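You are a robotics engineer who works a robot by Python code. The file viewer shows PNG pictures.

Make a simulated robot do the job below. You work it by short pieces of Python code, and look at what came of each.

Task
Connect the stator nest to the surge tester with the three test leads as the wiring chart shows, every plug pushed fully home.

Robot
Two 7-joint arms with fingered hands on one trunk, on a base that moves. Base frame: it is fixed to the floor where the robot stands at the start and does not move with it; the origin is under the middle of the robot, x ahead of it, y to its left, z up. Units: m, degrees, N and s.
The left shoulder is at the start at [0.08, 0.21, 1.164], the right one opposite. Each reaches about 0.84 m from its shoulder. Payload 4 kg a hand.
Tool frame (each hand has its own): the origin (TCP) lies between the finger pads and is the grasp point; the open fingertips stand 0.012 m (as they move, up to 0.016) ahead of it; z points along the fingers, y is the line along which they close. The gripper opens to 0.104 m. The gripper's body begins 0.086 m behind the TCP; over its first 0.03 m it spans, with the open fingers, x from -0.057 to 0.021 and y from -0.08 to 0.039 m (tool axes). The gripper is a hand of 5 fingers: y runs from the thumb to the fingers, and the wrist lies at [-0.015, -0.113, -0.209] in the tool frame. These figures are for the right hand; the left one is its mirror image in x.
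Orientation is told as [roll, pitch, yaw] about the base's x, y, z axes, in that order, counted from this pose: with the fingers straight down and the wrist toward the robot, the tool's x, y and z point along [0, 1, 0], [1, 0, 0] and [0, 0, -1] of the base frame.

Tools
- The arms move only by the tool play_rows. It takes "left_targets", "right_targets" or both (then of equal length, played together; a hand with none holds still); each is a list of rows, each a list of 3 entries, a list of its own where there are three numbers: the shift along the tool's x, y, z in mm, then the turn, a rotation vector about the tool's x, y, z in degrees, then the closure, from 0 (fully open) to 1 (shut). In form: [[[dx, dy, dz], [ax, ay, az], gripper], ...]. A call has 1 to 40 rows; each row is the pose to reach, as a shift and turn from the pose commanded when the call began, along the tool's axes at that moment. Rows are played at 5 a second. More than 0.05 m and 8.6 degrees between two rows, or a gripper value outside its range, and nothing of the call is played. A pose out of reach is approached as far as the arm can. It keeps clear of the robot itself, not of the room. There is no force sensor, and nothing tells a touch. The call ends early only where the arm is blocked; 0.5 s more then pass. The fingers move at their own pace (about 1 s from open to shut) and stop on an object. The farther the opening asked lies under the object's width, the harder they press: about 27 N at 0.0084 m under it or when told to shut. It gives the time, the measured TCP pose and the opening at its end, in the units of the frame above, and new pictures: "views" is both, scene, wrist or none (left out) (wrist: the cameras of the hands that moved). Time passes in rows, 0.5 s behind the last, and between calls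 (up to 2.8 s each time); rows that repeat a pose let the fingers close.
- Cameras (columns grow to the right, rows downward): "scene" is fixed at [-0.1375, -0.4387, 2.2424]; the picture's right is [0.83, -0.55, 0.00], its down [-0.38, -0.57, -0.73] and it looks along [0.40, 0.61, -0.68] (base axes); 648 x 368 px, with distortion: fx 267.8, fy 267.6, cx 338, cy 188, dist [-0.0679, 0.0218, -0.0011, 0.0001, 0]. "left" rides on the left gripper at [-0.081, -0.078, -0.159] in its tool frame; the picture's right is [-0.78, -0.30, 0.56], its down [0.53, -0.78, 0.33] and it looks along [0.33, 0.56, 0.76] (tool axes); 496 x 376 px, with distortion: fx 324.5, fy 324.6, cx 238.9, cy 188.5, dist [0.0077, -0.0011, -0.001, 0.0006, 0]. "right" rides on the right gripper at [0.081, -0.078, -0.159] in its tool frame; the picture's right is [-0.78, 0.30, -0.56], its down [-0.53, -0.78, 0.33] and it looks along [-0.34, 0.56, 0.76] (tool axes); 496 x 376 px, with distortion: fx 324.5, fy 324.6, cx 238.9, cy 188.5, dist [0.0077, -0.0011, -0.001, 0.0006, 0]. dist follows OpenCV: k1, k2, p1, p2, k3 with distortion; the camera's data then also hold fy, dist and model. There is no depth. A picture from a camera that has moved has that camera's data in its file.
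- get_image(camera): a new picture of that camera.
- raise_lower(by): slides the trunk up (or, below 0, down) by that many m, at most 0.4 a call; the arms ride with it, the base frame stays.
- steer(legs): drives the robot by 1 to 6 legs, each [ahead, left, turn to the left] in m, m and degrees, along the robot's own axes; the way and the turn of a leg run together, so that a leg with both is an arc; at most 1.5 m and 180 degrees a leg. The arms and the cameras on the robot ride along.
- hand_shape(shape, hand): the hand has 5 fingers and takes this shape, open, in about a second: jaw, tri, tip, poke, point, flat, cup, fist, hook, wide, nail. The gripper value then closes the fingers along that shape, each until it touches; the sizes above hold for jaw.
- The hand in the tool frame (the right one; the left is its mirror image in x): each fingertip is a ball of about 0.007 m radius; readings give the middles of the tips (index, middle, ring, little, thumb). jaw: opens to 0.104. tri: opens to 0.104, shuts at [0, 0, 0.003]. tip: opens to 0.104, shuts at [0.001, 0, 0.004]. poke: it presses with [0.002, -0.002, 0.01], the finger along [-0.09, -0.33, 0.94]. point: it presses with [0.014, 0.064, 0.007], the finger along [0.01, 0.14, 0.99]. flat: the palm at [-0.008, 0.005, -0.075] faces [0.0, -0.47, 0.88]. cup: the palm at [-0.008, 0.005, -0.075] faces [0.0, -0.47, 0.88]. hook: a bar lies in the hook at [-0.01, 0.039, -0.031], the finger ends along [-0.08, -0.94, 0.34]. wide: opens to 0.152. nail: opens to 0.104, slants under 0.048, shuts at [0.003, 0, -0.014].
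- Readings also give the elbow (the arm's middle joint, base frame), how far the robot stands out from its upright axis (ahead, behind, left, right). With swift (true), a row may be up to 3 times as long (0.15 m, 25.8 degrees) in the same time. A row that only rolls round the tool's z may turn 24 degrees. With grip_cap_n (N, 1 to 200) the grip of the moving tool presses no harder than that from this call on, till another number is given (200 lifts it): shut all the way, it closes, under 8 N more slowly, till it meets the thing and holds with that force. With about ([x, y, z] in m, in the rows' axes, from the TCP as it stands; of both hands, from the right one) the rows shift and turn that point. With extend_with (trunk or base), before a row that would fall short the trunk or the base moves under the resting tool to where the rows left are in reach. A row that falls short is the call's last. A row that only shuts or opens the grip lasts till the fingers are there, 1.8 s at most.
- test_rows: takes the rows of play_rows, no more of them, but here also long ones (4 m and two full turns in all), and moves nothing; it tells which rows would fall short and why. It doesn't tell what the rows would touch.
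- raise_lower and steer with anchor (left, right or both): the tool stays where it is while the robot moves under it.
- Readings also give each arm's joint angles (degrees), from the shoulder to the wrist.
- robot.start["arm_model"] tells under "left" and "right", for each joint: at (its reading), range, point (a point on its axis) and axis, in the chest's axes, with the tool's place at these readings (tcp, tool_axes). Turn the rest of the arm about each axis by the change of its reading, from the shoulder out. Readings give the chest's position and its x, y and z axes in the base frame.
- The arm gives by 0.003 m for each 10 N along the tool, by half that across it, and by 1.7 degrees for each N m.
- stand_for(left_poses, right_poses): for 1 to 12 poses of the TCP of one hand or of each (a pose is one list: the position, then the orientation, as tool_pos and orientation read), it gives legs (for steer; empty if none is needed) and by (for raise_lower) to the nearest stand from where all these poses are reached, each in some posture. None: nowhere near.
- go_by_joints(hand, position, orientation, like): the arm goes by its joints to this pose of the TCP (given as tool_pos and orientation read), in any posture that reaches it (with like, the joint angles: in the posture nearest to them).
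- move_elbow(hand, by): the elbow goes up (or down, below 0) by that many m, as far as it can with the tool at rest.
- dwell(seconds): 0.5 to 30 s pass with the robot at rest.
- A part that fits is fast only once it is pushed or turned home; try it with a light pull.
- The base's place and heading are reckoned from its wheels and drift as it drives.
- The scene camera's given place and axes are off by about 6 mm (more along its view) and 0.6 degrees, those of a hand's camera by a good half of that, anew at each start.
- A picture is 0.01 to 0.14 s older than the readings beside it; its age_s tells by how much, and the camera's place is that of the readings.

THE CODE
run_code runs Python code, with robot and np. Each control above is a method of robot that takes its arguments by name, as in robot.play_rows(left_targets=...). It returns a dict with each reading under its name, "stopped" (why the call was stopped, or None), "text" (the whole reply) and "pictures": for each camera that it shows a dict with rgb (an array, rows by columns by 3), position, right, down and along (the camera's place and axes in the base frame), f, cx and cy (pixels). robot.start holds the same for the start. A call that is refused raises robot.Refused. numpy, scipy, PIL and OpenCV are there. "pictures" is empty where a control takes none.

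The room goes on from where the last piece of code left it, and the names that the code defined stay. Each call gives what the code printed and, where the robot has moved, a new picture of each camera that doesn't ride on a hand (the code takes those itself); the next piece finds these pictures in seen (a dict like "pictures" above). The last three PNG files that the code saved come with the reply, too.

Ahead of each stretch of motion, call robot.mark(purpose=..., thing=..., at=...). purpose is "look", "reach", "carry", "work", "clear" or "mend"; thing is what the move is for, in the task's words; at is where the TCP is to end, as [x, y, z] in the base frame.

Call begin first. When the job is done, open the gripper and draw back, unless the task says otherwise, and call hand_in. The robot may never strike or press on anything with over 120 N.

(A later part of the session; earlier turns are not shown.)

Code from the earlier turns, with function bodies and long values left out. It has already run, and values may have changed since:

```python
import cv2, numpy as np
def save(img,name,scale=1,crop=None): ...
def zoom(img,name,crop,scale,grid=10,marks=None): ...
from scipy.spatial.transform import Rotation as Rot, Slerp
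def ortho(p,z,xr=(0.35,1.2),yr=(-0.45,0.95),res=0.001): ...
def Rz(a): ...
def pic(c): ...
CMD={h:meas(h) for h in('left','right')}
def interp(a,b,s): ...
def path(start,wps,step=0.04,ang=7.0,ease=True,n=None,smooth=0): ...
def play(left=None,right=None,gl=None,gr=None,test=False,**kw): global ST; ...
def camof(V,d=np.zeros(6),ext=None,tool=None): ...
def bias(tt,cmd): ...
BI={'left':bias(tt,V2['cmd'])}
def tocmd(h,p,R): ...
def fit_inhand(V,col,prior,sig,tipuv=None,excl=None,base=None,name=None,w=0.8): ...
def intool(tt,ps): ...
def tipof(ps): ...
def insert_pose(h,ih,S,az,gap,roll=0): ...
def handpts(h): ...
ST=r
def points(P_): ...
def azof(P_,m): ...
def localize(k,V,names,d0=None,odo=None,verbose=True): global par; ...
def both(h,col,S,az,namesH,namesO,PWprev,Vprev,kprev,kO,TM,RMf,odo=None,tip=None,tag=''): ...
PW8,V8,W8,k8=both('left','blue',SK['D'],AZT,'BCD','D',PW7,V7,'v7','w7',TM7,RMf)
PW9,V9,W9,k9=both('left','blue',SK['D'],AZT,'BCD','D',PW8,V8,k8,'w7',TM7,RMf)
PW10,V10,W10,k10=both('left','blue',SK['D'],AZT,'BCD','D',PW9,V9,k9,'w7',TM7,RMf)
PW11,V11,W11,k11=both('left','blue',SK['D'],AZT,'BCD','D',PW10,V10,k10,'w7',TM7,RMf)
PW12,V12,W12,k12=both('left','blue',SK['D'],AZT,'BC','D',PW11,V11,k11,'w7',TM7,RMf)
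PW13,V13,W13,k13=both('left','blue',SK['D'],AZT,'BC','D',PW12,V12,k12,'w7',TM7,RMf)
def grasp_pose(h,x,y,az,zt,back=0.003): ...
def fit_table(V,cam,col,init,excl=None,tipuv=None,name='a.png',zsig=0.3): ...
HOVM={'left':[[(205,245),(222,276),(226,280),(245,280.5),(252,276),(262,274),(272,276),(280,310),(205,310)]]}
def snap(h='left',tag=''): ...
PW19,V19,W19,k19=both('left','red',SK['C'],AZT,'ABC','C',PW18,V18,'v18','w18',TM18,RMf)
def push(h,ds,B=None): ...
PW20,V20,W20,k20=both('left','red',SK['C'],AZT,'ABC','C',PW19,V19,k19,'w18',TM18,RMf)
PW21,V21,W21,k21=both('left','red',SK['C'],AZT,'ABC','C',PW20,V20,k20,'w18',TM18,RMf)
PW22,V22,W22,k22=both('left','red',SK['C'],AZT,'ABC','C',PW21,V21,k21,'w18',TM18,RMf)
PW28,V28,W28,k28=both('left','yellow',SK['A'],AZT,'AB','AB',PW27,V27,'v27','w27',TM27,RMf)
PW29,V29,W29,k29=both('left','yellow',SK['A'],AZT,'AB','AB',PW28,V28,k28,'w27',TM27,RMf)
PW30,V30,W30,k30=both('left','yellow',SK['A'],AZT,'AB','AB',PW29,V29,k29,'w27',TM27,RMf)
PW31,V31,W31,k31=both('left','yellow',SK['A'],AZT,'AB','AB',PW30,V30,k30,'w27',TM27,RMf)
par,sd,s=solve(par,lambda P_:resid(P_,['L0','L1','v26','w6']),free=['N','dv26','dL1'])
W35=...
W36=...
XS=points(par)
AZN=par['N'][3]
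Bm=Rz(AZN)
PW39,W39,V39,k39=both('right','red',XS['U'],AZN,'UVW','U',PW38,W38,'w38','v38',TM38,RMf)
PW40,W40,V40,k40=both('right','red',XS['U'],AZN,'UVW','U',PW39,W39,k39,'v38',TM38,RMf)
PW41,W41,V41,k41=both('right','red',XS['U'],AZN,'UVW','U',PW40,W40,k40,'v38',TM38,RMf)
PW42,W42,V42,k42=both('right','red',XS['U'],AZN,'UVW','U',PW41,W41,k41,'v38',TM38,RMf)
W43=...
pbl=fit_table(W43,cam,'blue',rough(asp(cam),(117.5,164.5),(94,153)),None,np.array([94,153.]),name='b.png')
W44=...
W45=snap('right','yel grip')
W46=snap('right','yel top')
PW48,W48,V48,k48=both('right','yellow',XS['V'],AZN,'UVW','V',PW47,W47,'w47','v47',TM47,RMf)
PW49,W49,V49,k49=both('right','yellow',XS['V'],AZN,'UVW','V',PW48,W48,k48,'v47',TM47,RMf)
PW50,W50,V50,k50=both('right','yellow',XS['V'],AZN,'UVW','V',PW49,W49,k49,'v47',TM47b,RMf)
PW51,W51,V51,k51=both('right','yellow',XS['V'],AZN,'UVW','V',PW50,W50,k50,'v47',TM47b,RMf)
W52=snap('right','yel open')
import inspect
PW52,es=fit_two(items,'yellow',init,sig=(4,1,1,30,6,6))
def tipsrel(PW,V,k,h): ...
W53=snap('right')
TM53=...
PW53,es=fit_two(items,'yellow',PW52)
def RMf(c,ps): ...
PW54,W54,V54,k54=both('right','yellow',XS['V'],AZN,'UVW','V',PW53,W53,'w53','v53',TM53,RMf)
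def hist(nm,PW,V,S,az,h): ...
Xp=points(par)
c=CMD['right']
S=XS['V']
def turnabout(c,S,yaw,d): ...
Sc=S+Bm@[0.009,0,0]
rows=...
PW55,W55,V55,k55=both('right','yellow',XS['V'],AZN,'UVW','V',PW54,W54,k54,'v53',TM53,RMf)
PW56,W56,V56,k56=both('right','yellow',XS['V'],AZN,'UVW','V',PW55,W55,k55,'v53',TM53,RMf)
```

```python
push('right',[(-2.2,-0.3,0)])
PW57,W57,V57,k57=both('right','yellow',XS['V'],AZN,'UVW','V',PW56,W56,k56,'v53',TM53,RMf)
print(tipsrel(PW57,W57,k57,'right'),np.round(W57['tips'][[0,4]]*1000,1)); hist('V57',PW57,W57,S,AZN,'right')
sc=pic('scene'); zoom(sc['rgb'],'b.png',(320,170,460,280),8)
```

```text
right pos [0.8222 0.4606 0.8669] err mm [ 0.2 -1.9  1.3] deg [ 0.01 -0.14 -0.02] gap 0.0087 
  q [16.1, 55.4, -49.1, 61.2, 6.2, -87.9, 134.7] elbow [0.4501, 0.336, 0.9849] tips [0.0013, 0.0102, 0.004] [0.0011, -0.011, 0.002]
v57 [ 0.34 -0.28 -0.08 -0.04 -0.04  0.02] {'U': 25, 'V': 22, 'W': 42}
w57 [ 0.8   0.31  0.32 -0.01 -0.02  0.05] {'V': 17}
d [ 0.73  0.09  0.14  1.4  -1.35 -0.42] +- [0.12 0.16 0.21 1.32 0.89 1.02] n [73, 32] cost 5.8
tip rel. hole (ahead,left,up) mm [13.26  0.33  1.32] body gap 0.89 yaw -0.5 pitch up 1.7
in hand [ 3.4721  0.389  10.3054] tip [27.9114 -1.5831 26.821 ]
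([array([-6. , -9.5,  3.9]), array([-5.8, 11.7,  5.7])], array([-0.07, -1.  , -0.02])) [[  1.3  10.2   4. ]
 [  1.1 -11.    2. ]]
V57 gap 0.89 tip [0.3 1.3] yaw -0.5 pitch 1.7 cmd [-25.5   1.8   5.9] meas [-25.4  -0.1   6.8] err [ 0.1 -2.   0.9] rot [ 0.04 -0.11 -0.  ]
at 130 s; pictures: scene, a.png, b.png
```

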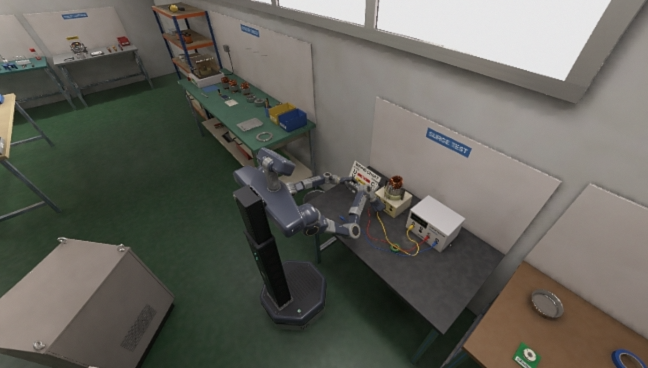

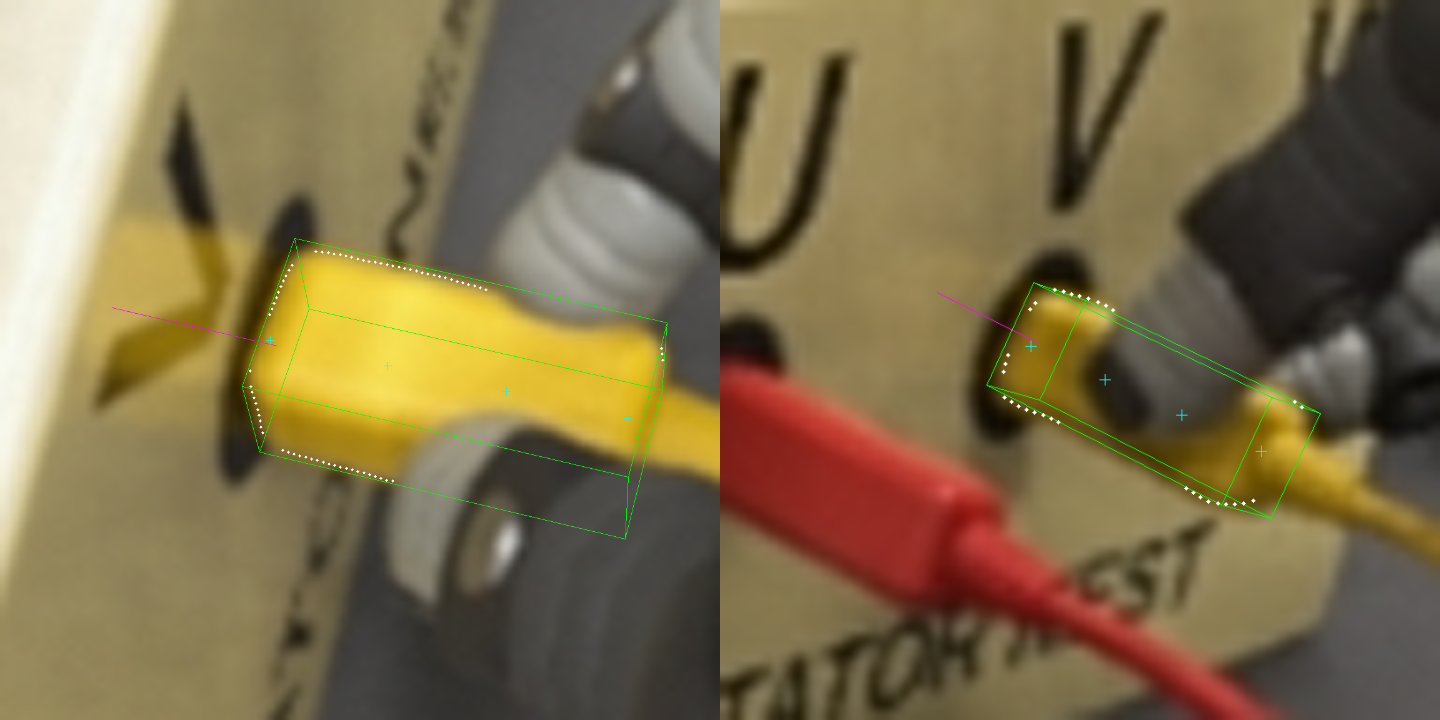

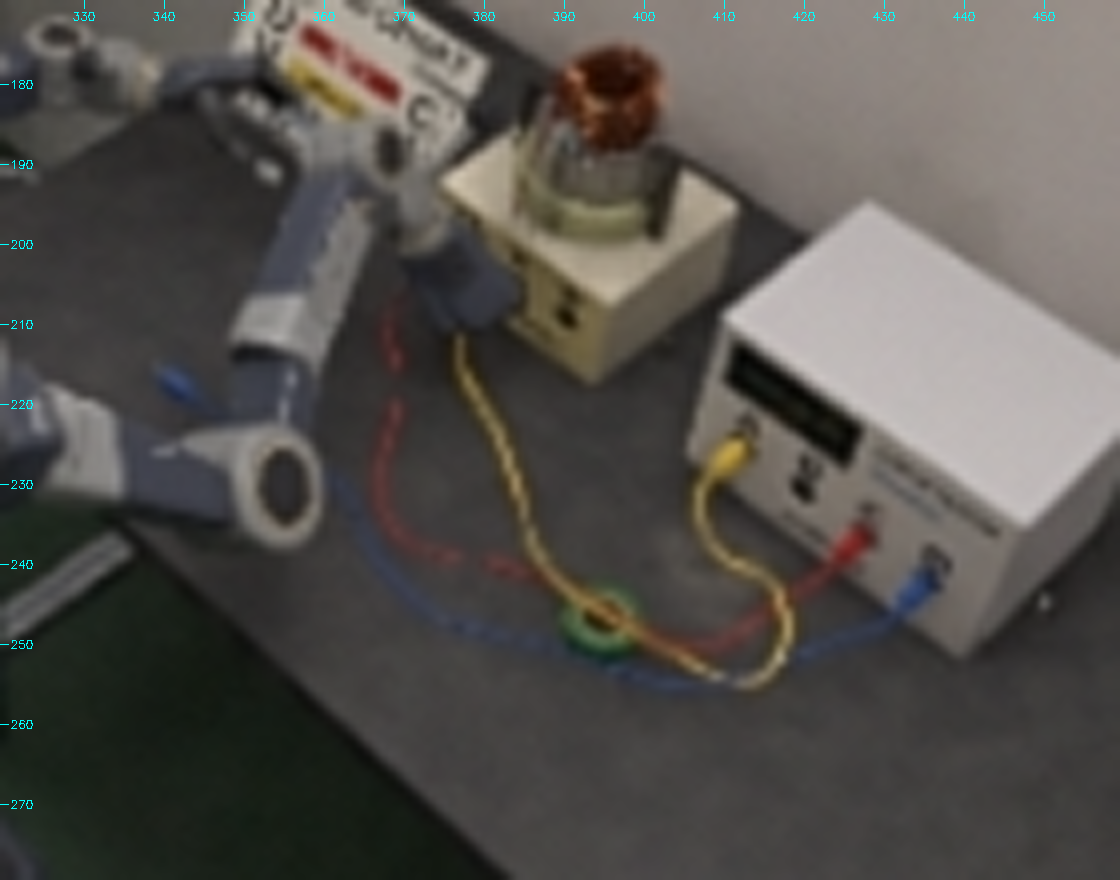

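```python
print(pbl, BI['right'], 'W43 cmd',W43['cmd'][0],'W44',W44['cmd'][0],W44['q'],'W45',W45['cmd'][0],W45['q'],'W46',W46['cmd'][0],W46['q'])
for nm,V in [('W35',W35),('W36',W36),('W43',W43),('W44',W44),('W45',W45)]:
    R=V['cmd'][1]; print(nm,np.round(V['cmd'][0],4),'az',np.degrees(np.arctan2(R[1,2],R[0,2])).round(1),'err',np.round((V['tm'][0]-V['cmd'][0])*1000,1))
g=grasp_pose('right',pbl[0],pbl[1],pbl[2],par['zt'][0]/1000,back=0.002)
hov=(g[0]+[0,0,0.046],g[1]); c=CMD['right']
up=(c[0]+Bm@[-0.02,0.008,0.045],c[1])
midp=interp(up,hov,0.5); midp=(midp[0]+[0,0,0.04],midp[1])
pp=path(c,[up,midp,hov],step=0.04,ang=7.5,smooth=8)
print(len(pp)); play(right=[c]*3+pp,gr=0.62,test=True)
```

```text
[np.float64(0.5563816403866265), np.float64(0.5645663931437717), np.float64(100.93106178606779)] (array([-0.0003, -0.0027,  0.0007]), array([[ 1.    ,  0.0035, -0.0017],
       [-0.0035,  1.    ,  0.0017],
       [ 0.0017, -0.0017,  1.    ]])) W43 cmd [0.5446 0.4179 0.8579] W44 [0.545  0.4175 0.8108] [69.9, 1.0, -35.7, 106.9, 47.6, -89.3, -16.2] W45 [0.545  0.4175 0.8108] [69.9, 1.0, -35.7, 106.9, 47.6, -89.3, -16.2] W46 [0.6  0.34 1.14] [63.6, 53.9, -18.7, 109.4, 75.9, -101.0, 56.8]
W35 [0.4828 0.6094 0.8567] az 95.2 err [-1.7 -1.5 -1.3]
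W36 [0.4824 0.6104 0.8114] az 95.2 err [-1.  -1.7  1.5]
W43 [0.5446 0.4179 0.8579] az 113.0 err [-2.3 -1.8  0.2]
W44 [0.545  0.4175 0.8108] az 99.9 err [-1.1 -2.   1.4]
W45 [0.545  0.4175 0.8108] az 99.9 err [-1.2 -1.7  1.5]
16
every row is in reach
right fingertips at the last pose, as now bent (base frame): [[0.566, 0.564, 0.855], [0.562, 0.518, 0.901], [0.563, 0.5, 0.897], [0.564, 0.488, 0.894], [0.545, 0.559, 0.857]]
at 130 s; pictures: scene
```

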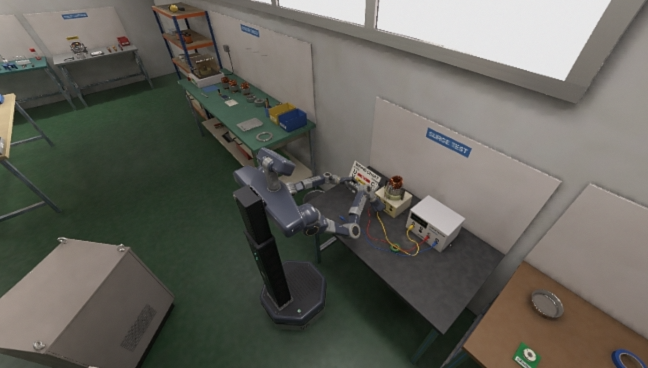

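```python
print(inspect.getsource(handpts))
L=CMD['left']; HL=handpts('left',*L) if len(inspect.signature(handpts).parameters)==3 else handpts('left',L)
wl=L[0]+L[1]@[0.015,-0.113,-0.209]; el=np.array(ST['left_elbow']); print('wrist',wl,'elbow',el)
FL=np.array([wl+(el-wl)*s for s in np.linspace(0,1,12)])
def clr(ps):
    out=[]
    for p in ps:
        H=handpts('right',*p) if len(inspect.signature(handpts).parameters)==3 else handpts('right',p)
        out.append((np.linalg.norm(H[:,None]-HL[None],axis=2).min(),np.linalg.norm(H[:,None]-FL[None],axis=2).min()))
    return np.round(out,3).T
print(clr(pp))
```

```text
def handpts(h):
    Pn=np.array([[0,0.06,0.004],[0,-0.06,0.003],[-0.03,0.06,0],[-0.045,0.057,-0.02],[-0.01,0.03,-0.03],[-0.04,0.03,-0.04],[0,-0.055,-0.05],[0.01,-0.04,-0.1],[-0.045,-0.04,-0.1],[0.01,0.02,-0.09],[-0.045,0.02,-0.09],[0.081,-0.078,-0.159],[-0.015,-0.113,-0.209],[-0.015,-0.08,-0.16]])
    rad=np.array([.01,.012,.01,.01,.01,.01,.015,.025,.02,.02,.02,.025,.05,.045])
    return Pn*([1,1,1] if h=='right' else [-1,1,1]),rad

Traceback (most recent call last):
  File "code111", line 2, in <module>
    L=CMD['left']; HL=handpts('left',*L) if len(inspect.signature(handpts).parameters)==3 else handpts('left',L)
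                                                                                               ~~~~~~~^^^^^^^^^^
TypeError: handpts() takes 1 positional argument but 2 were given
at 130 s; pictures: none, as the robot has not moved
```

```python
L=CMD['left']; Pl,rl=handpts('left'); HL=L[0]+Pl@L[1].T
wl=L[0]+L[1]@[0.015,-0.113,-0.209]; el=np.array(ST['left_elbow']); print('wrist',wl,'elbow',el)
FL=np.array([wl+(el-wl)*s for s in np.linspace(0,1,12)])
def clr(ps):
    Pr,rr_=handpts('right'); out=[]
    for p in ps:
        H=p[0]+Pr@p[1].T
        out.append(((np.linalg.norm(H[:,None]-HL[None],axis=2)-rr_[:,None]-rl[None]).min(),(np.linalg.norm(H[:,None]-FL[None],axis=2)-rr_[:,None]-0.055).min(),(H[:,2]-rr_).min()-0.802))
    return np.round(out,3).T
print(clr(pp))
```

```text
wrist [0.6322 0.8709 0.9225] elbow [0.33   0.8968 0.9366]
[[0.118 0.108 0.107 0.112 0.115 0.112 0.114 0.12  0.128 0.137 0.137 0.125 0.115 0.109 0.108 0.109]
 [0.287 0.294 0.296 0.283 0.272 0.263 0.257 0.253 0.252 0.253 0.255 0.258 0.261 0.257 0.245 0.24 ]
 [0.036 0.062 0.067 0.07  0.072 0.075 0.078 0.081 0.08  0.072 0.064 0.056 0.048 0.04  0.032 0.028]]
at 130 s; pictures: none, as the robot has not moved
```

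```python
c=CMD['right']; c1=(c[0]+Bm@[0.001,0,0],c[1])
robot.mark(purpose='clear',thing='yellow test lead plug in socket V',at=[float(v) for v in up[0]])
play(right=[c1]*3+pp[:2],gr=0.62)
robot.mark(purpose='reach',thing='loose plug of the blue test lead',at=[float(v) for v in g[0]])
play(right=pp[2:],gr=0.62)
W58=snap('right'); V58=snap('left')
save(np.hstack([cv2.resize(W58['rgb'],None,fx=1.6,fy=1.6,interpolation=cv2.INTER_CUBIC),cv2.resize(V58['rgb'],None,fx=1.6,fy=1.6,interpolation=cv2.INTER_CUBIC)]),'b.png')
pb2=fit_table(W58,camof(W58),'blue',pbl,HOVM['right'])
zoom(V58['rgb'],'c.png',(270,190,400,280),8)
```

```text
right pos [0.7922 0.4688 0.9106] err mm [-2.8 -1.5  2.1] deg [ 0.01 -0.03 -0.12] gap 0.0396 
  q [18.0, 55.1, -48.4, 72.8, 6.3, -96.9, 132.1] elbow [0.4479, 0.3251, 0.9835] tips [0.0005, 0.0273, 0.0043] [-0.0003, -0.0283, 0.0033]
right pos [0.5547 0.5586 0.8588] err mm [-2.4 -2.   0.9] deg [ 0.04 -0.2   0.07] gap 0.0399 
  q [78.7, 30.5, -94.6, 114.9, 43.3, -60.1, 36.4] elbow [0.2494, 0.2301, 0.9063] tips [0.0005, 0.0273, 0.0043] [-0.0003, -0.0283, 0.0033]
d [ 0.73  0.06 -0.02 -0.02  0.02  0.61] +- [0.16 0.14 0.3  0.3  0.3  0.56] n [66] cost 1.5
plug [  0.5562   0.5653 101.5409] z 0.8083
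at 135 s; pictures: scene, b.png, a.png, c.png
```

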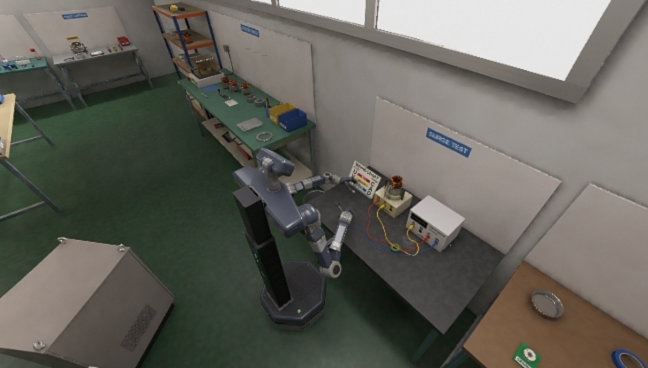

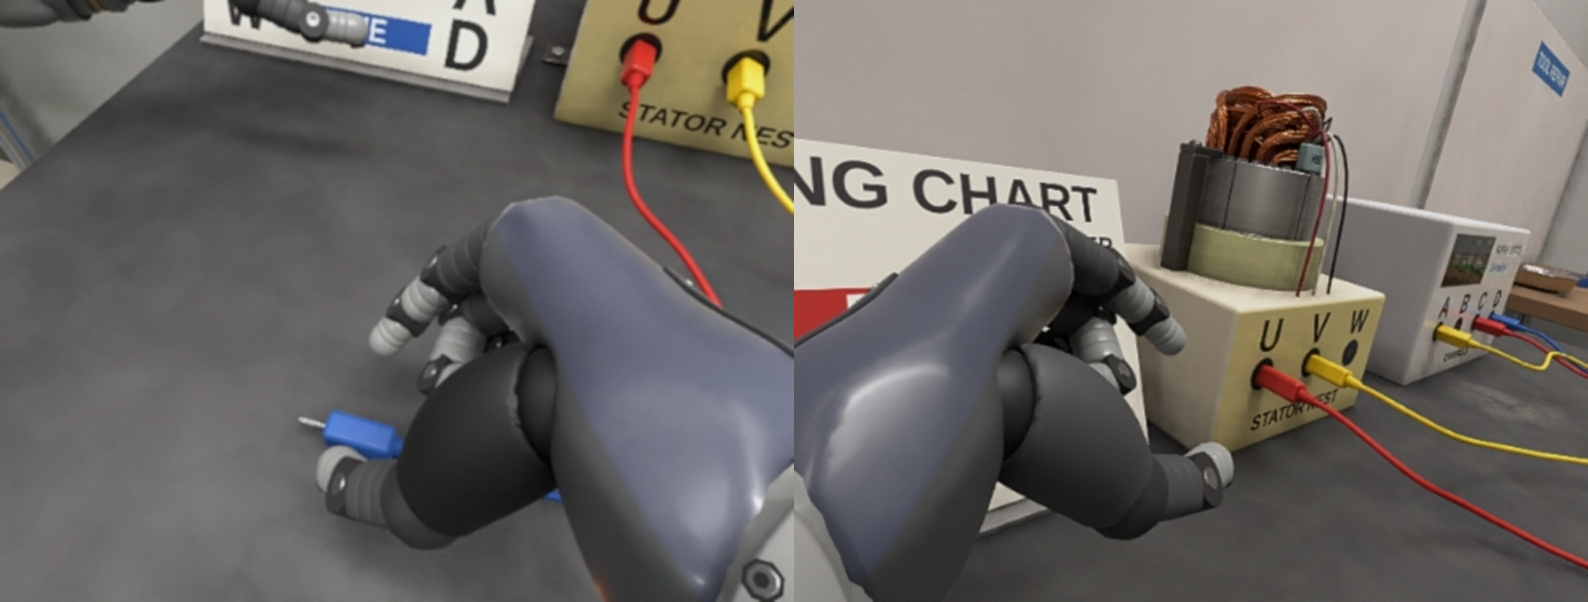

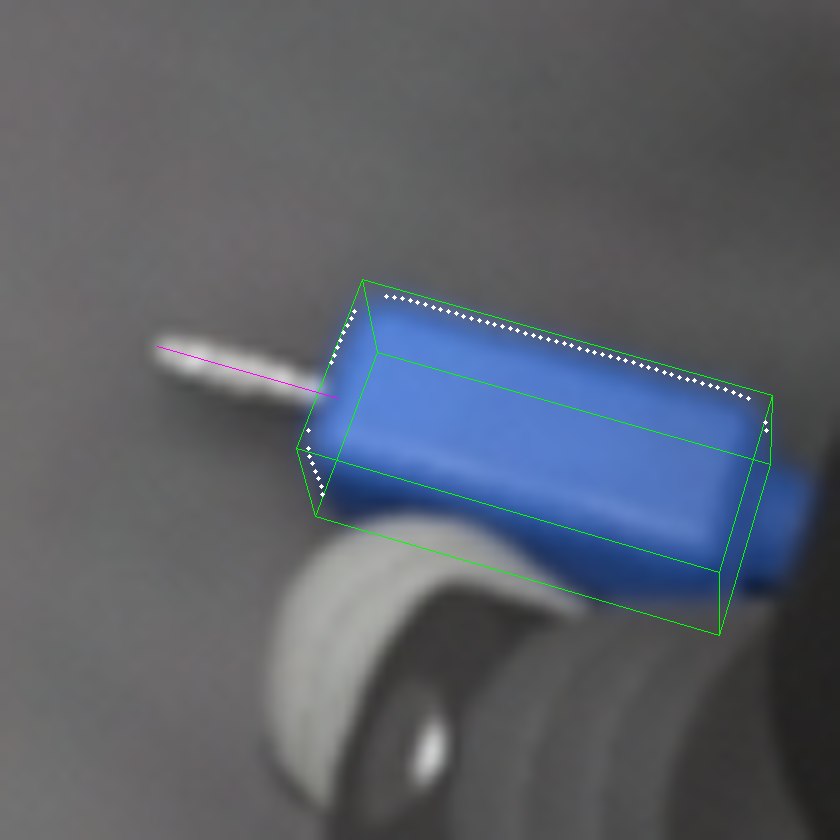

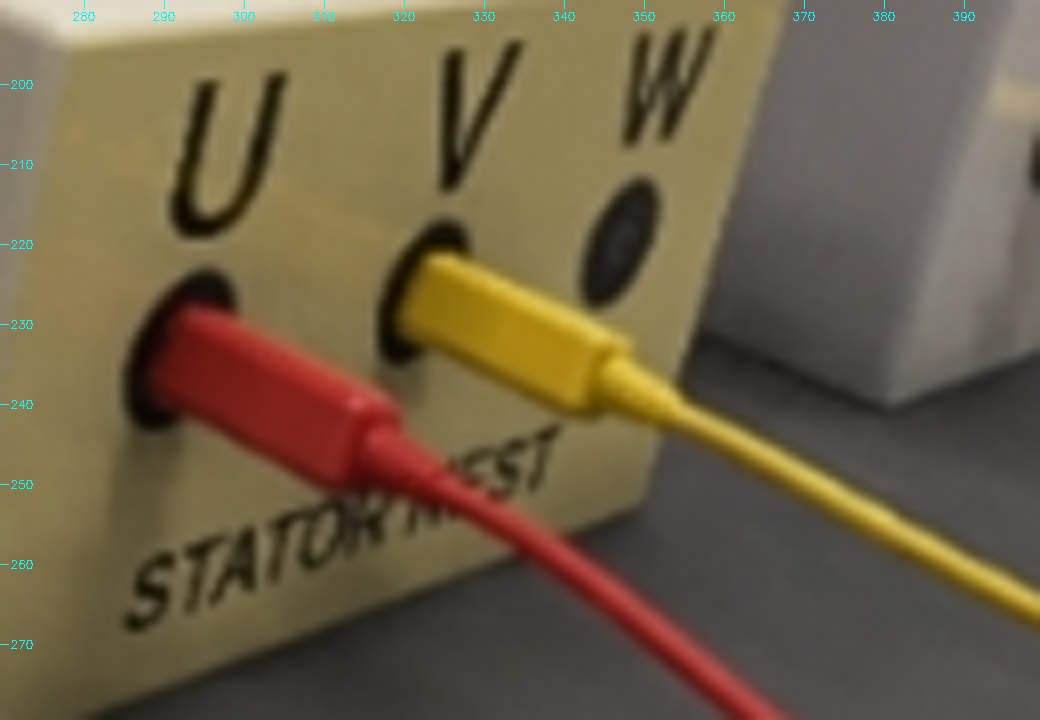

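```python
b=bias(W58['tm'],W58['cmd']); BI['right']=(np.array([-0.0013,-0.0019,0.0008]),b[1])
g=grasp_pose('right',pb2[0],pb2[1],pb2[2],par['zt'][0]/1000,back=0.005); gc=tocmd('right',*g); print(gc[0])
robot.mark(purpose='reach',thing='loose plug of the blue test lead',at=[float(v) for v in g[0]])
c=CMD['right']; rows=[interp(c,gc,s) for s in (0.3,0.65,0.9,1.0)]
play(right=rows,gr=[0.64,0.66,0.68,0.68])
W59=snap('right'); cam=camof(W59)
pb3=fit_table(W59,cam,'blue',pb2,[[(250,225),(275,215),(300,300),(245,300),(250,270),(256,250)]])
P3=(np.array([pb3[0],pb3[1],0.8083]),Rz(pb3[2])); tt=W59['tm']
print([np.round(P3[1].T@(tt[0]+tt[1]@W59['tips'][i]-P3[0])*1000,1) for i in (0,4)])
zoom(W59['rgb'],'b.png',(170,180,290,320),6)
```

```text
[0.5589 0.5603 0.8111]
right pos [0.5578 0.5591 0.8119] err mm [-1.1 -1.2  0.8] deg [ 0.01 -0.3  -0.09] gap 0.0354 
  q [84.5, 28.4, -102.5, 108.4, 43.7, -52.6, 30.1] elbow [0.2308, 0.2351, 0.9033] tips [0.0014, 0.0228, 0.0028] [0.0002, -0.0243, 0.0034]
d [ 0.36 -0.16 -0.09 -0.04  0.04 -0.17] +- [0.14 0.14 0.3  0.29 0.31 0.34] n [137] cost 3.0
plug [  0.5563   0.5657 101.3708] z 0.8082
[array([ -4.5, -22.5,   2.2]), array([-5.1, 24.6,  1. ])]
at 136 s; pictures: scene, a.png, b.png
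```

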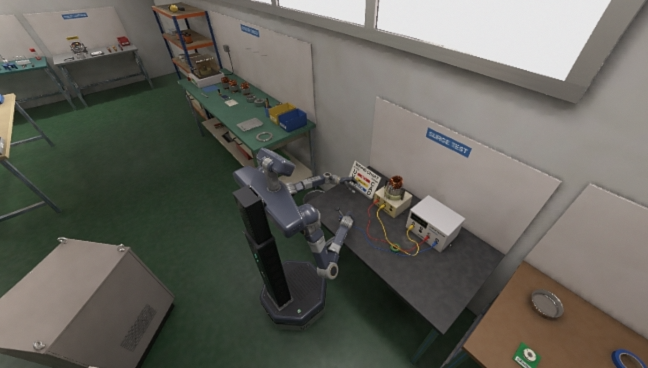

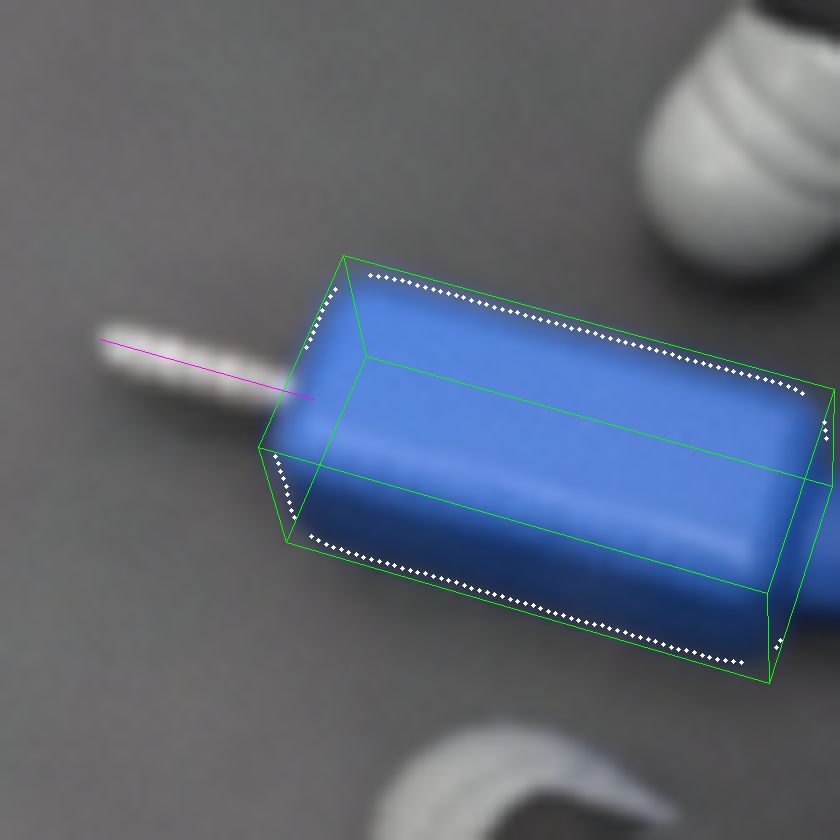

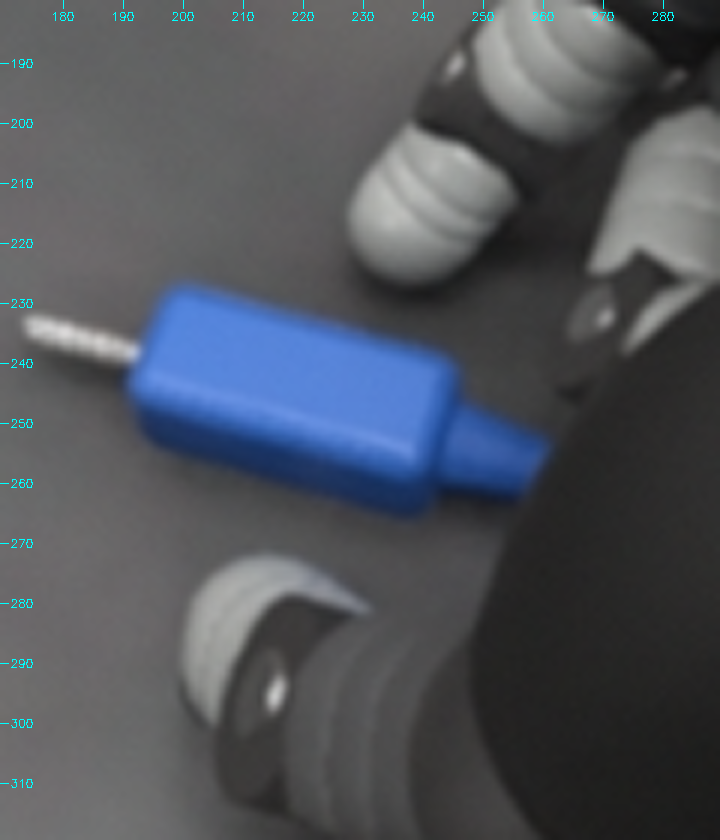

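```python
c=CMD['right']; c1=(c[0]+[0,0,0.0006],c[1])
play(right=[c1]*4,gr=[0.78,1,1,1])
W60=snap('right'); print(np.round(W60['tips'][[0,4]]*1000,1))
prior=intool(W59['tm'],P3)
IHb=fit_inhand(W60,'blue',prior,[2,2,1,4,3,10],None,TM53,name='a.png')
print([np.round(IHb[1].T@(W60['tips'][i]-IHb[0])*1000,1) for i in (0,4)], np.round(IHb[1].T@[0,1,0],2))
sc=pic('scene'); save(ortho(sc,0.805,xr=(0.42,1.0),yr=(-0.1,0.7),res=0.0006),'b.png')
zoom(W60['rgb'],'c.png',(160,200,280,300),8)
```

```text
right pos [0.5578 0.5591 0.8124] err mm [-1.1 -1.2  0.7] deg [ 0.01 -0.3  -0.09] gap 0.0148 
  q [84.5, 28.4, -102.5, 108.5, 43.6, -52.7, 30.2] elbow [0.2308, 0.2351, 0.9033] tips [0.0012, 0.0121, 0.0024] [-0.0006, -0.0107, 0.0009]
[[  1.2  12.1   2.4]
 [ -0.6 -10.7   0.9]]
d [-0.73  0.15 -0.18 -0.39  1.3   3.33] +- [0.27 0.46 0.84 1.9  2.39 1.87] n 52 cost 1.1
[array([ -4.9, -11.7,   2.4]), array([-5.9, 11.2,  2.7])] [-0.06 -1.   -0.01]
at 138 s; pictures: scene, a.png, b.png, c.png
```

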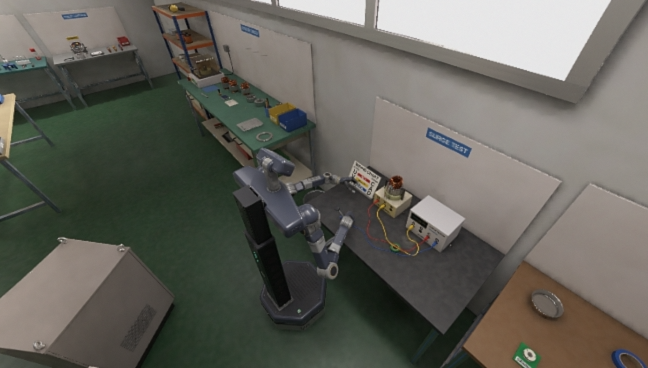

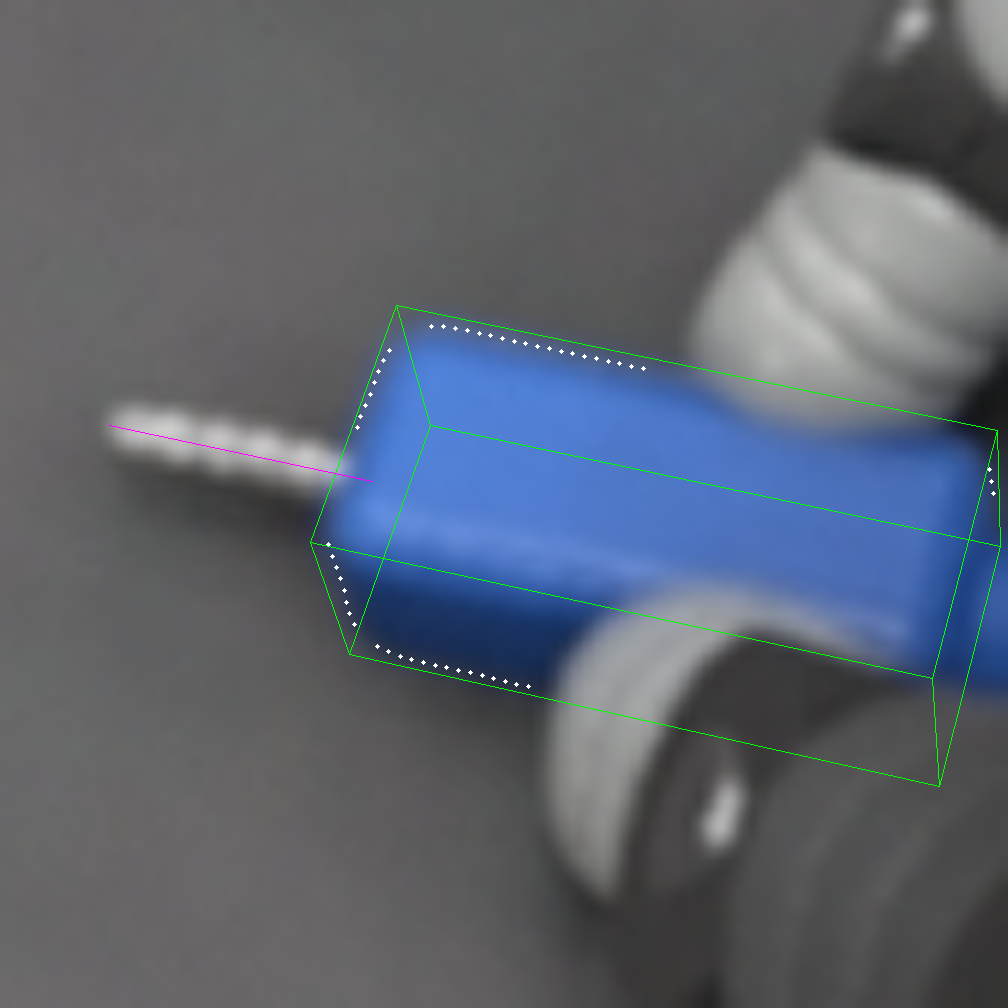

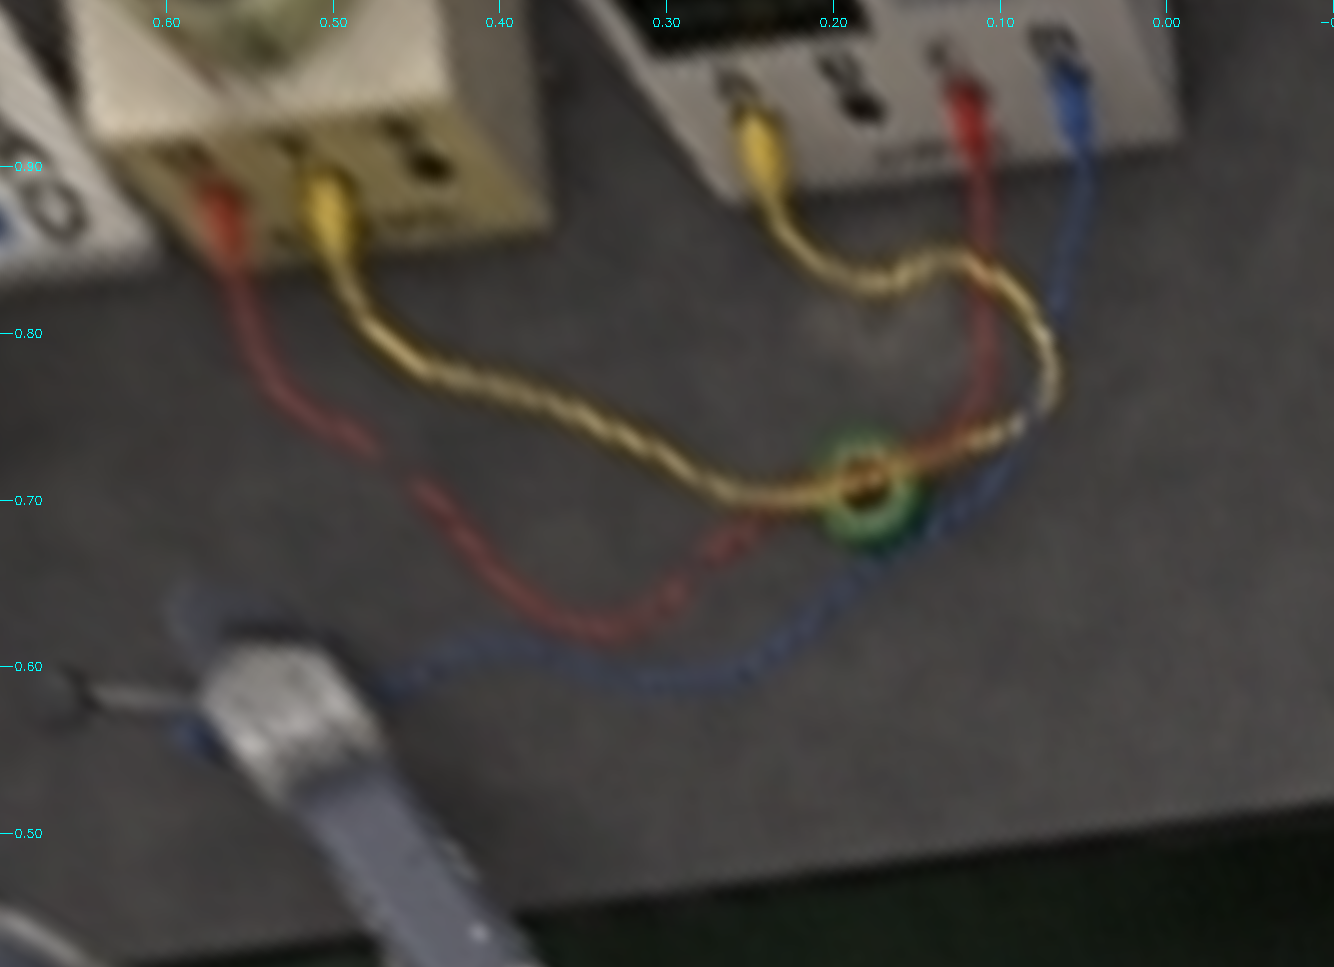

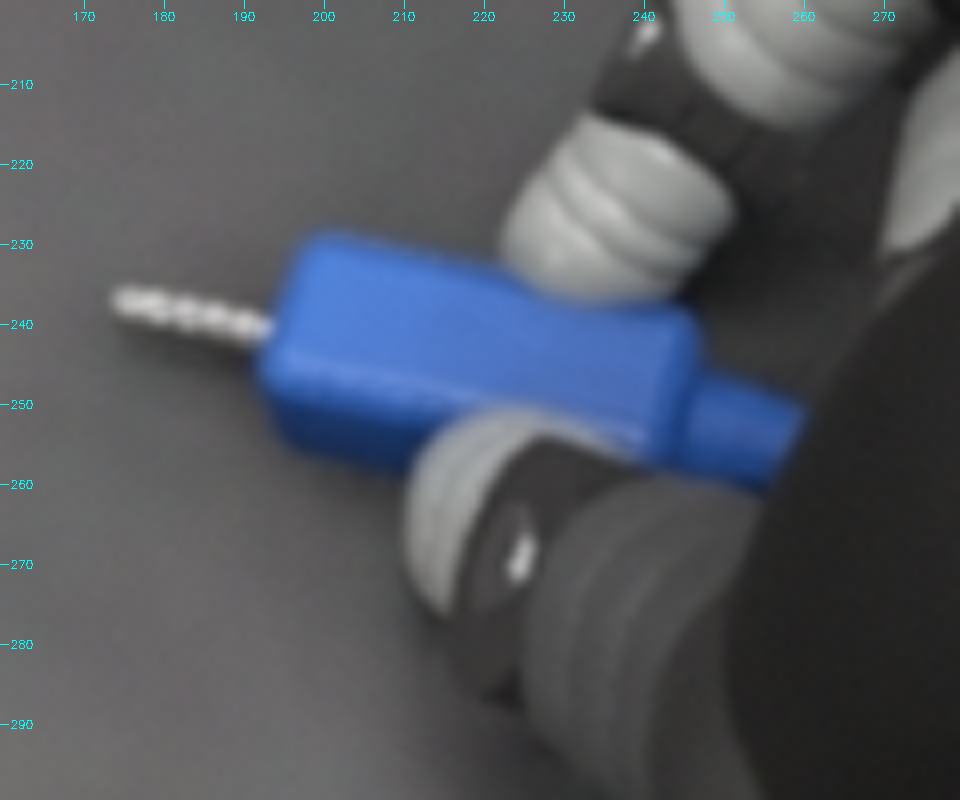

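```python
BI['right']=(np.array([-0.0015,-0.002,0.0003]),np.eye(3))
pre=insert_pose('right',IHb,XS['W'],AZN,0.022,20); pc=tocmd('right',*pre); print(pc[0])
c=CMD['right']
def ori(s): return interp(c,pc,s)[1]
wps=[(c[0]+[0.002,-0.008,0.03],ori(0.02)),(np.array([0.590,0.50,0.895]),ori(0.2)),(np.array([0.675,0.425,0.925]),ori(0.6)),(pc[0]+Bm@[-0.035,0,0.022],ori(0.97)),pc]
pp=path(c,wps,step=0.032,ang=7,smooth=8); print(len(pp))
print(np.round([np.linalg.norm(p[0]-[0.675,0.16,0.805]) for p in pp],3)); print(clr(pp))
play(right=pp,gr=1.0,test=True);
```

```text
[0.7993 0.3982 0.863 ]
17
[0.413 0.399 0.381 0.364 0.349 0.336 0.323 0.311 0.3   0.29  0.282 0.276 0.27  0.266 0.264 0.27  0.275]
[[ 0.119  0.123  0.138  0.158  0.176  0.194  0.197  0.195  0.195  0.195  0.191  0.188  0.189  0.193  0.191  0.188  0.187]
 [ 0.253  0.264  0.287  0.301  0.306  0.311  0.316  0.321  0.328  0.334  0.338  0.343  0.349  0.358  0.363  0.352  0.347]
 [-0.003  0.021  0.04   0.056  0.063  0.067  0.07   0.074  0.078  0.078  0.071  0.063  0.054  0.046  0.037  0.022  0.014]]
every row is in reach
right fingertips at the last pose, as now bent (base frame): [[0.801, 0.386, 0.858], [0.759, 0.383, 0.903], [0.741, 0.387, 0.9], [0.728, 0.386, 0.898], [0.798, 0.406, 0.866]]
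at 138 s; pictures: scene
```

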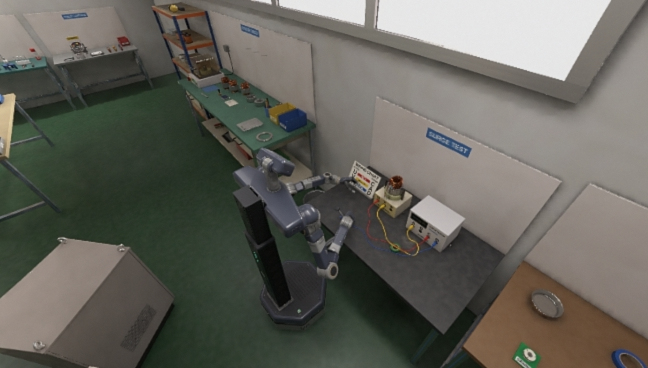

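```python
robot.mark(purpose='carry',thing='blue test lead plug to socket W',at=[float(v) for v in pre[0]])
play(right=pp[:10],gr=1.0)
W61=snap('right'); V61=snap('left'); sc=pic('scene')
save(ortho(sc,0.805,xr=(0.42,1.0),yr=(-0.1,0.7),res=0.0006),'b.png')
save(np.hstack([cv2.resize(W61['rgb'],None,fx=1.6,fy=1.6,interpolation=cv2.INTER_CUBIC),cv2.resize(V61['rgb'],None,fx=1.6,fy=1.6,interpolation=cv2.INTER_CUBIC)]),'c.png')
IHb2=fit_inhand(W61,'blue',IHb,[2,1,1,3,5,5],None,TM53,name='a.png'); print(np.round(W61['tips'][[0,4]]*1000,1))
```

```text
right pos [0.6753 0.4238 0.9229] err mm [-1.8 -1.8  0.8] deg [-0.01 -0.23 -0.09] gap 0.0143 
  q [59.0, 37.6, -65.2, 112.0, 19.4, -83.5, 93.4] elbow [0.3147, 0.2336, 0.9207] tips [0.0012, 0.0121, 0.0024] [-0.0006, -0.0107, 0.0009]
d [ 0.1   0.05 -0.41 -0.47  0.45  0.7 ] +- [0.27 0.45 0.85 1.82 2.81 1.87] n 50 cost 0.8
[[  1.2  12.1   2.4]
 [ -0.6 -10.7   0.9]]
at 140 s; pictures: scene, b.png, c.png, a.png
```

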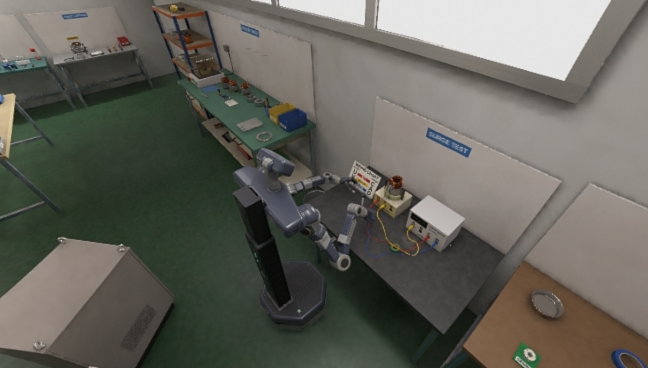

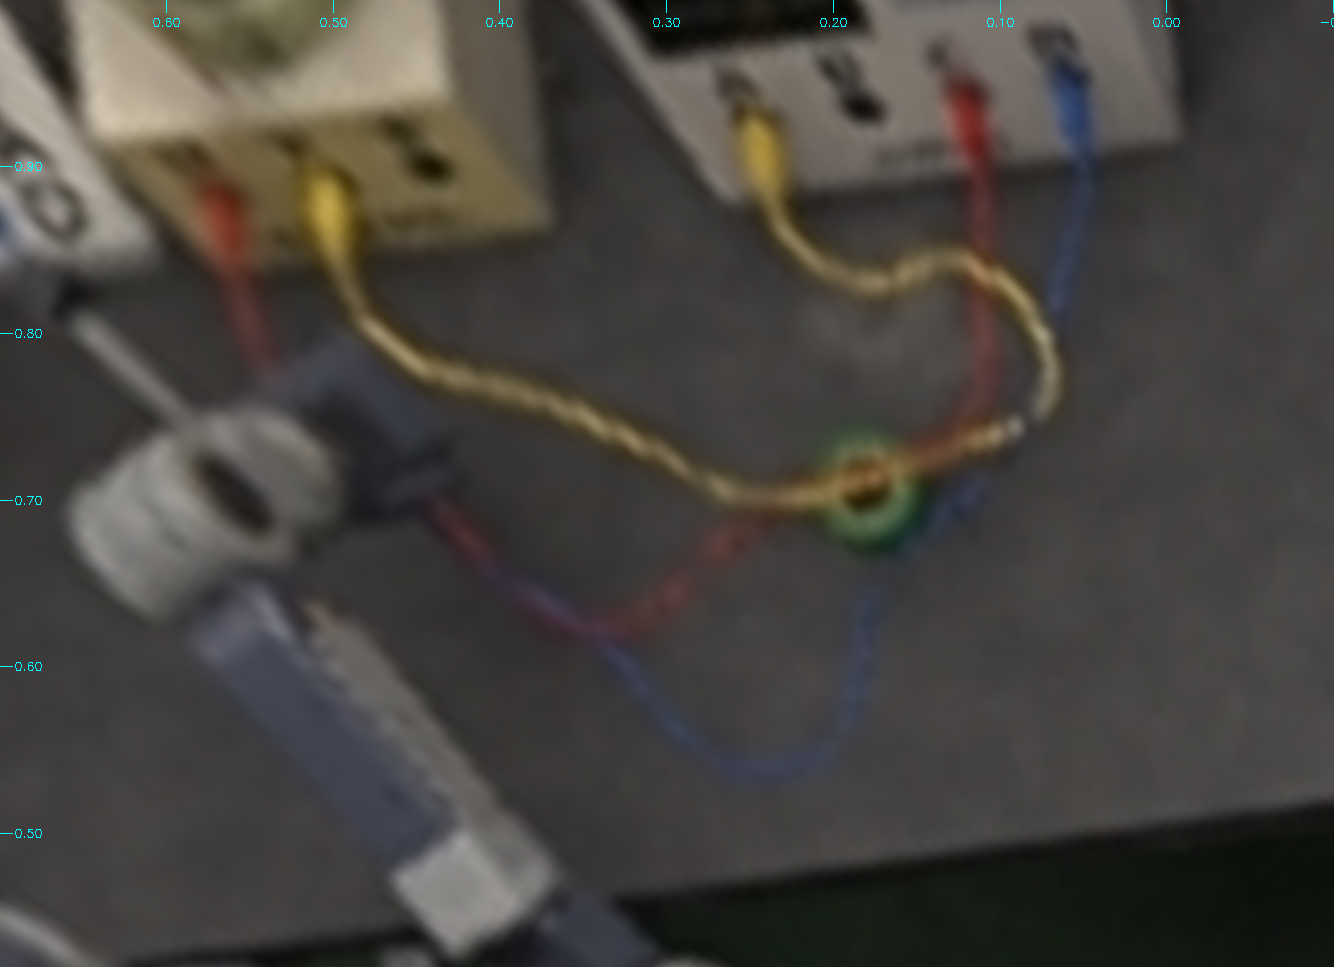

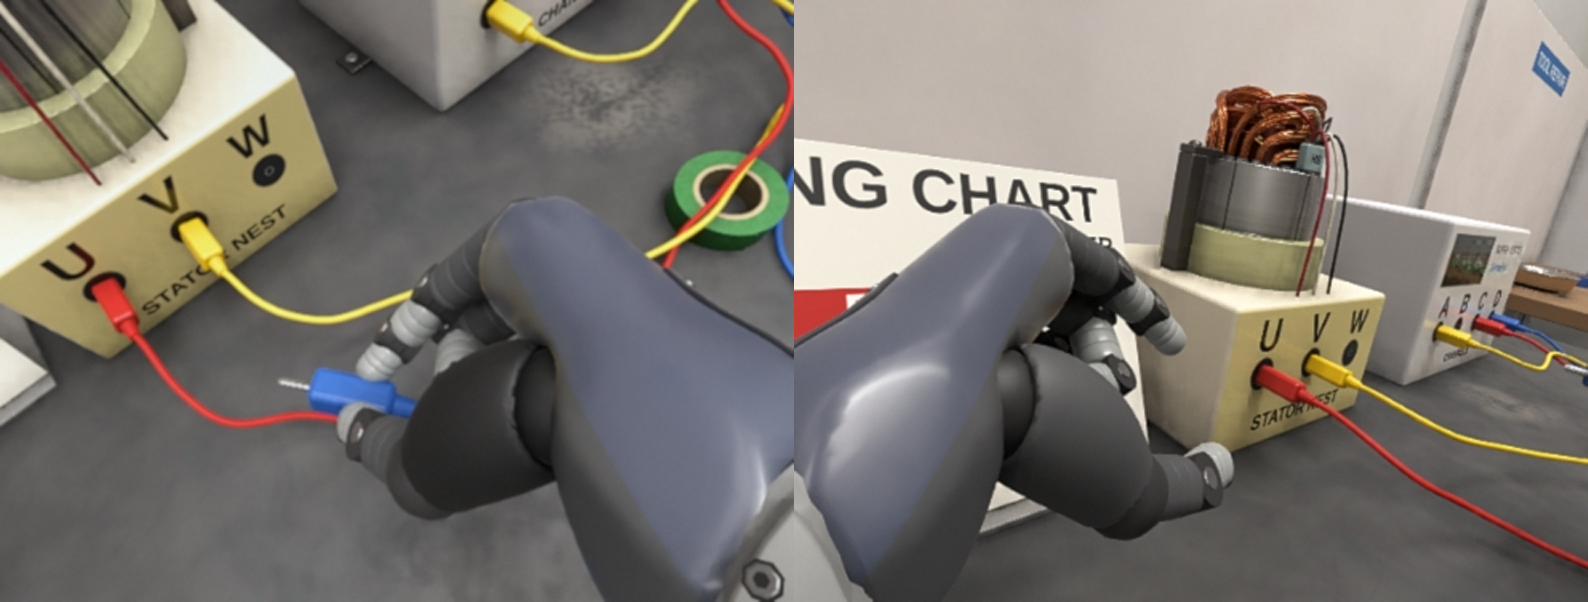

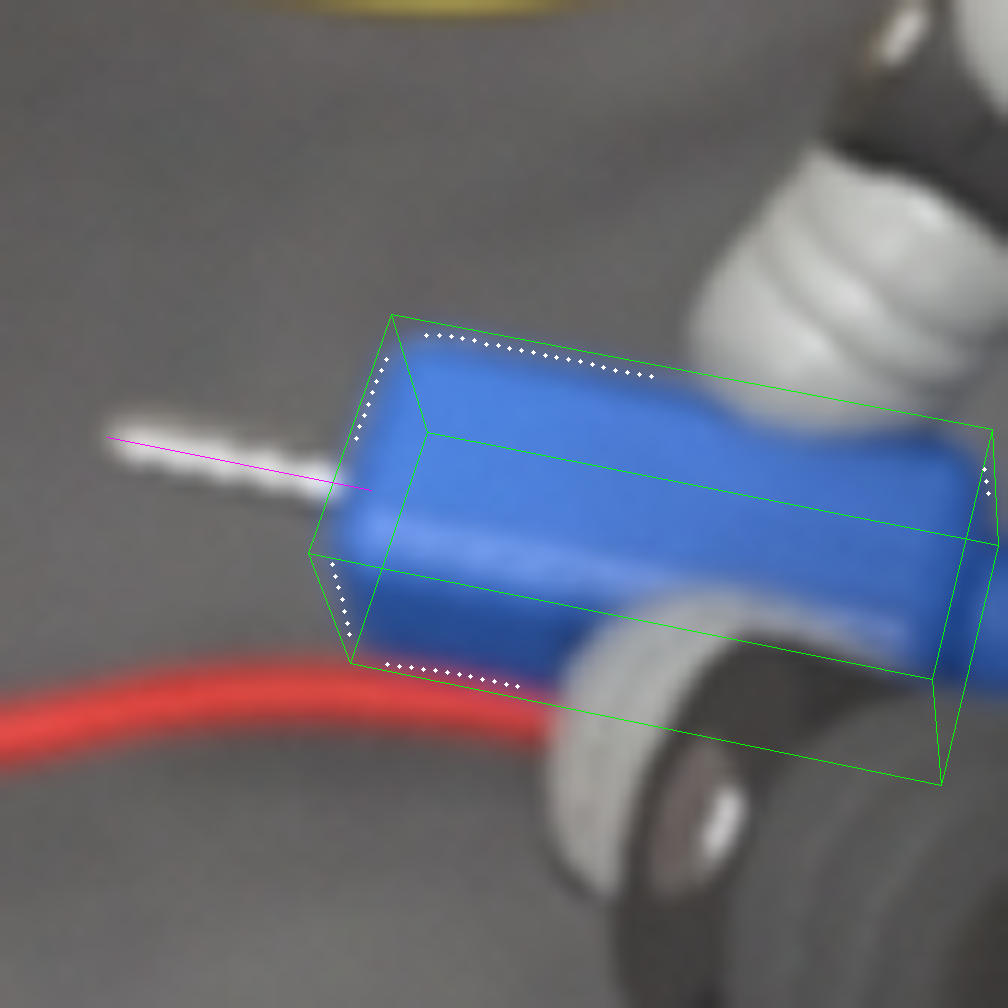

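```python
pre=insert_pose('right',IHb2,XS['W'],AZN,0.016,20); pc=tocmd('right',*pre)
c=CMD['right']
pp=path(c,[(pc[0]+Bm@[-0.04,0,0.02],interp(c,pc,0.92)[1]),pc],step=0.032,ang=7,smooth=8); print(len(pp))
play(right=pp,gr=1.0)
W62=snap('right'); V62=snap('left'); sc=pic('scene')
cH=localize('w62',W62,'UVW'); cO=localize('v62',V62,'VW',par['dv47'])
zoom(W62['rgb'],'b.png',(130,190,280,300),7); zoom(V62['rgb'],'c.png',(310,180,430,270),8)
save(ortho(sc,0.805,xr=(0.42,1.0),yr=(-0.1,0.7),res=0.0008),'a.png')
```

```text
8
right pos [0.8021 0.3974 0.8643] err mm [-3.  -1.5  0.9] deg [-0.23  0.04 -0.02] gap 0.0143 
  q [29.5, 50.6, -52.5, 72.0, 8.4, -86.5, 131.5] elbow [0.4172, 0.2898, 0.9673] tips [0.0012, 0.0121, 0.0024] [-0.0006, -0.0107, 0.0009]
w62 [ 1.19 -0.61  0.49  0.   -0.02 -0.01] {'U': 0, 'V': 24, 'W': 42}
v62 [ 1.32  0.23  0.33 -0.02 -0.03  0.09] {'V': 19, 'W': 42}
at 143 s; pictures: scene, b.png, c.png, a.png
```

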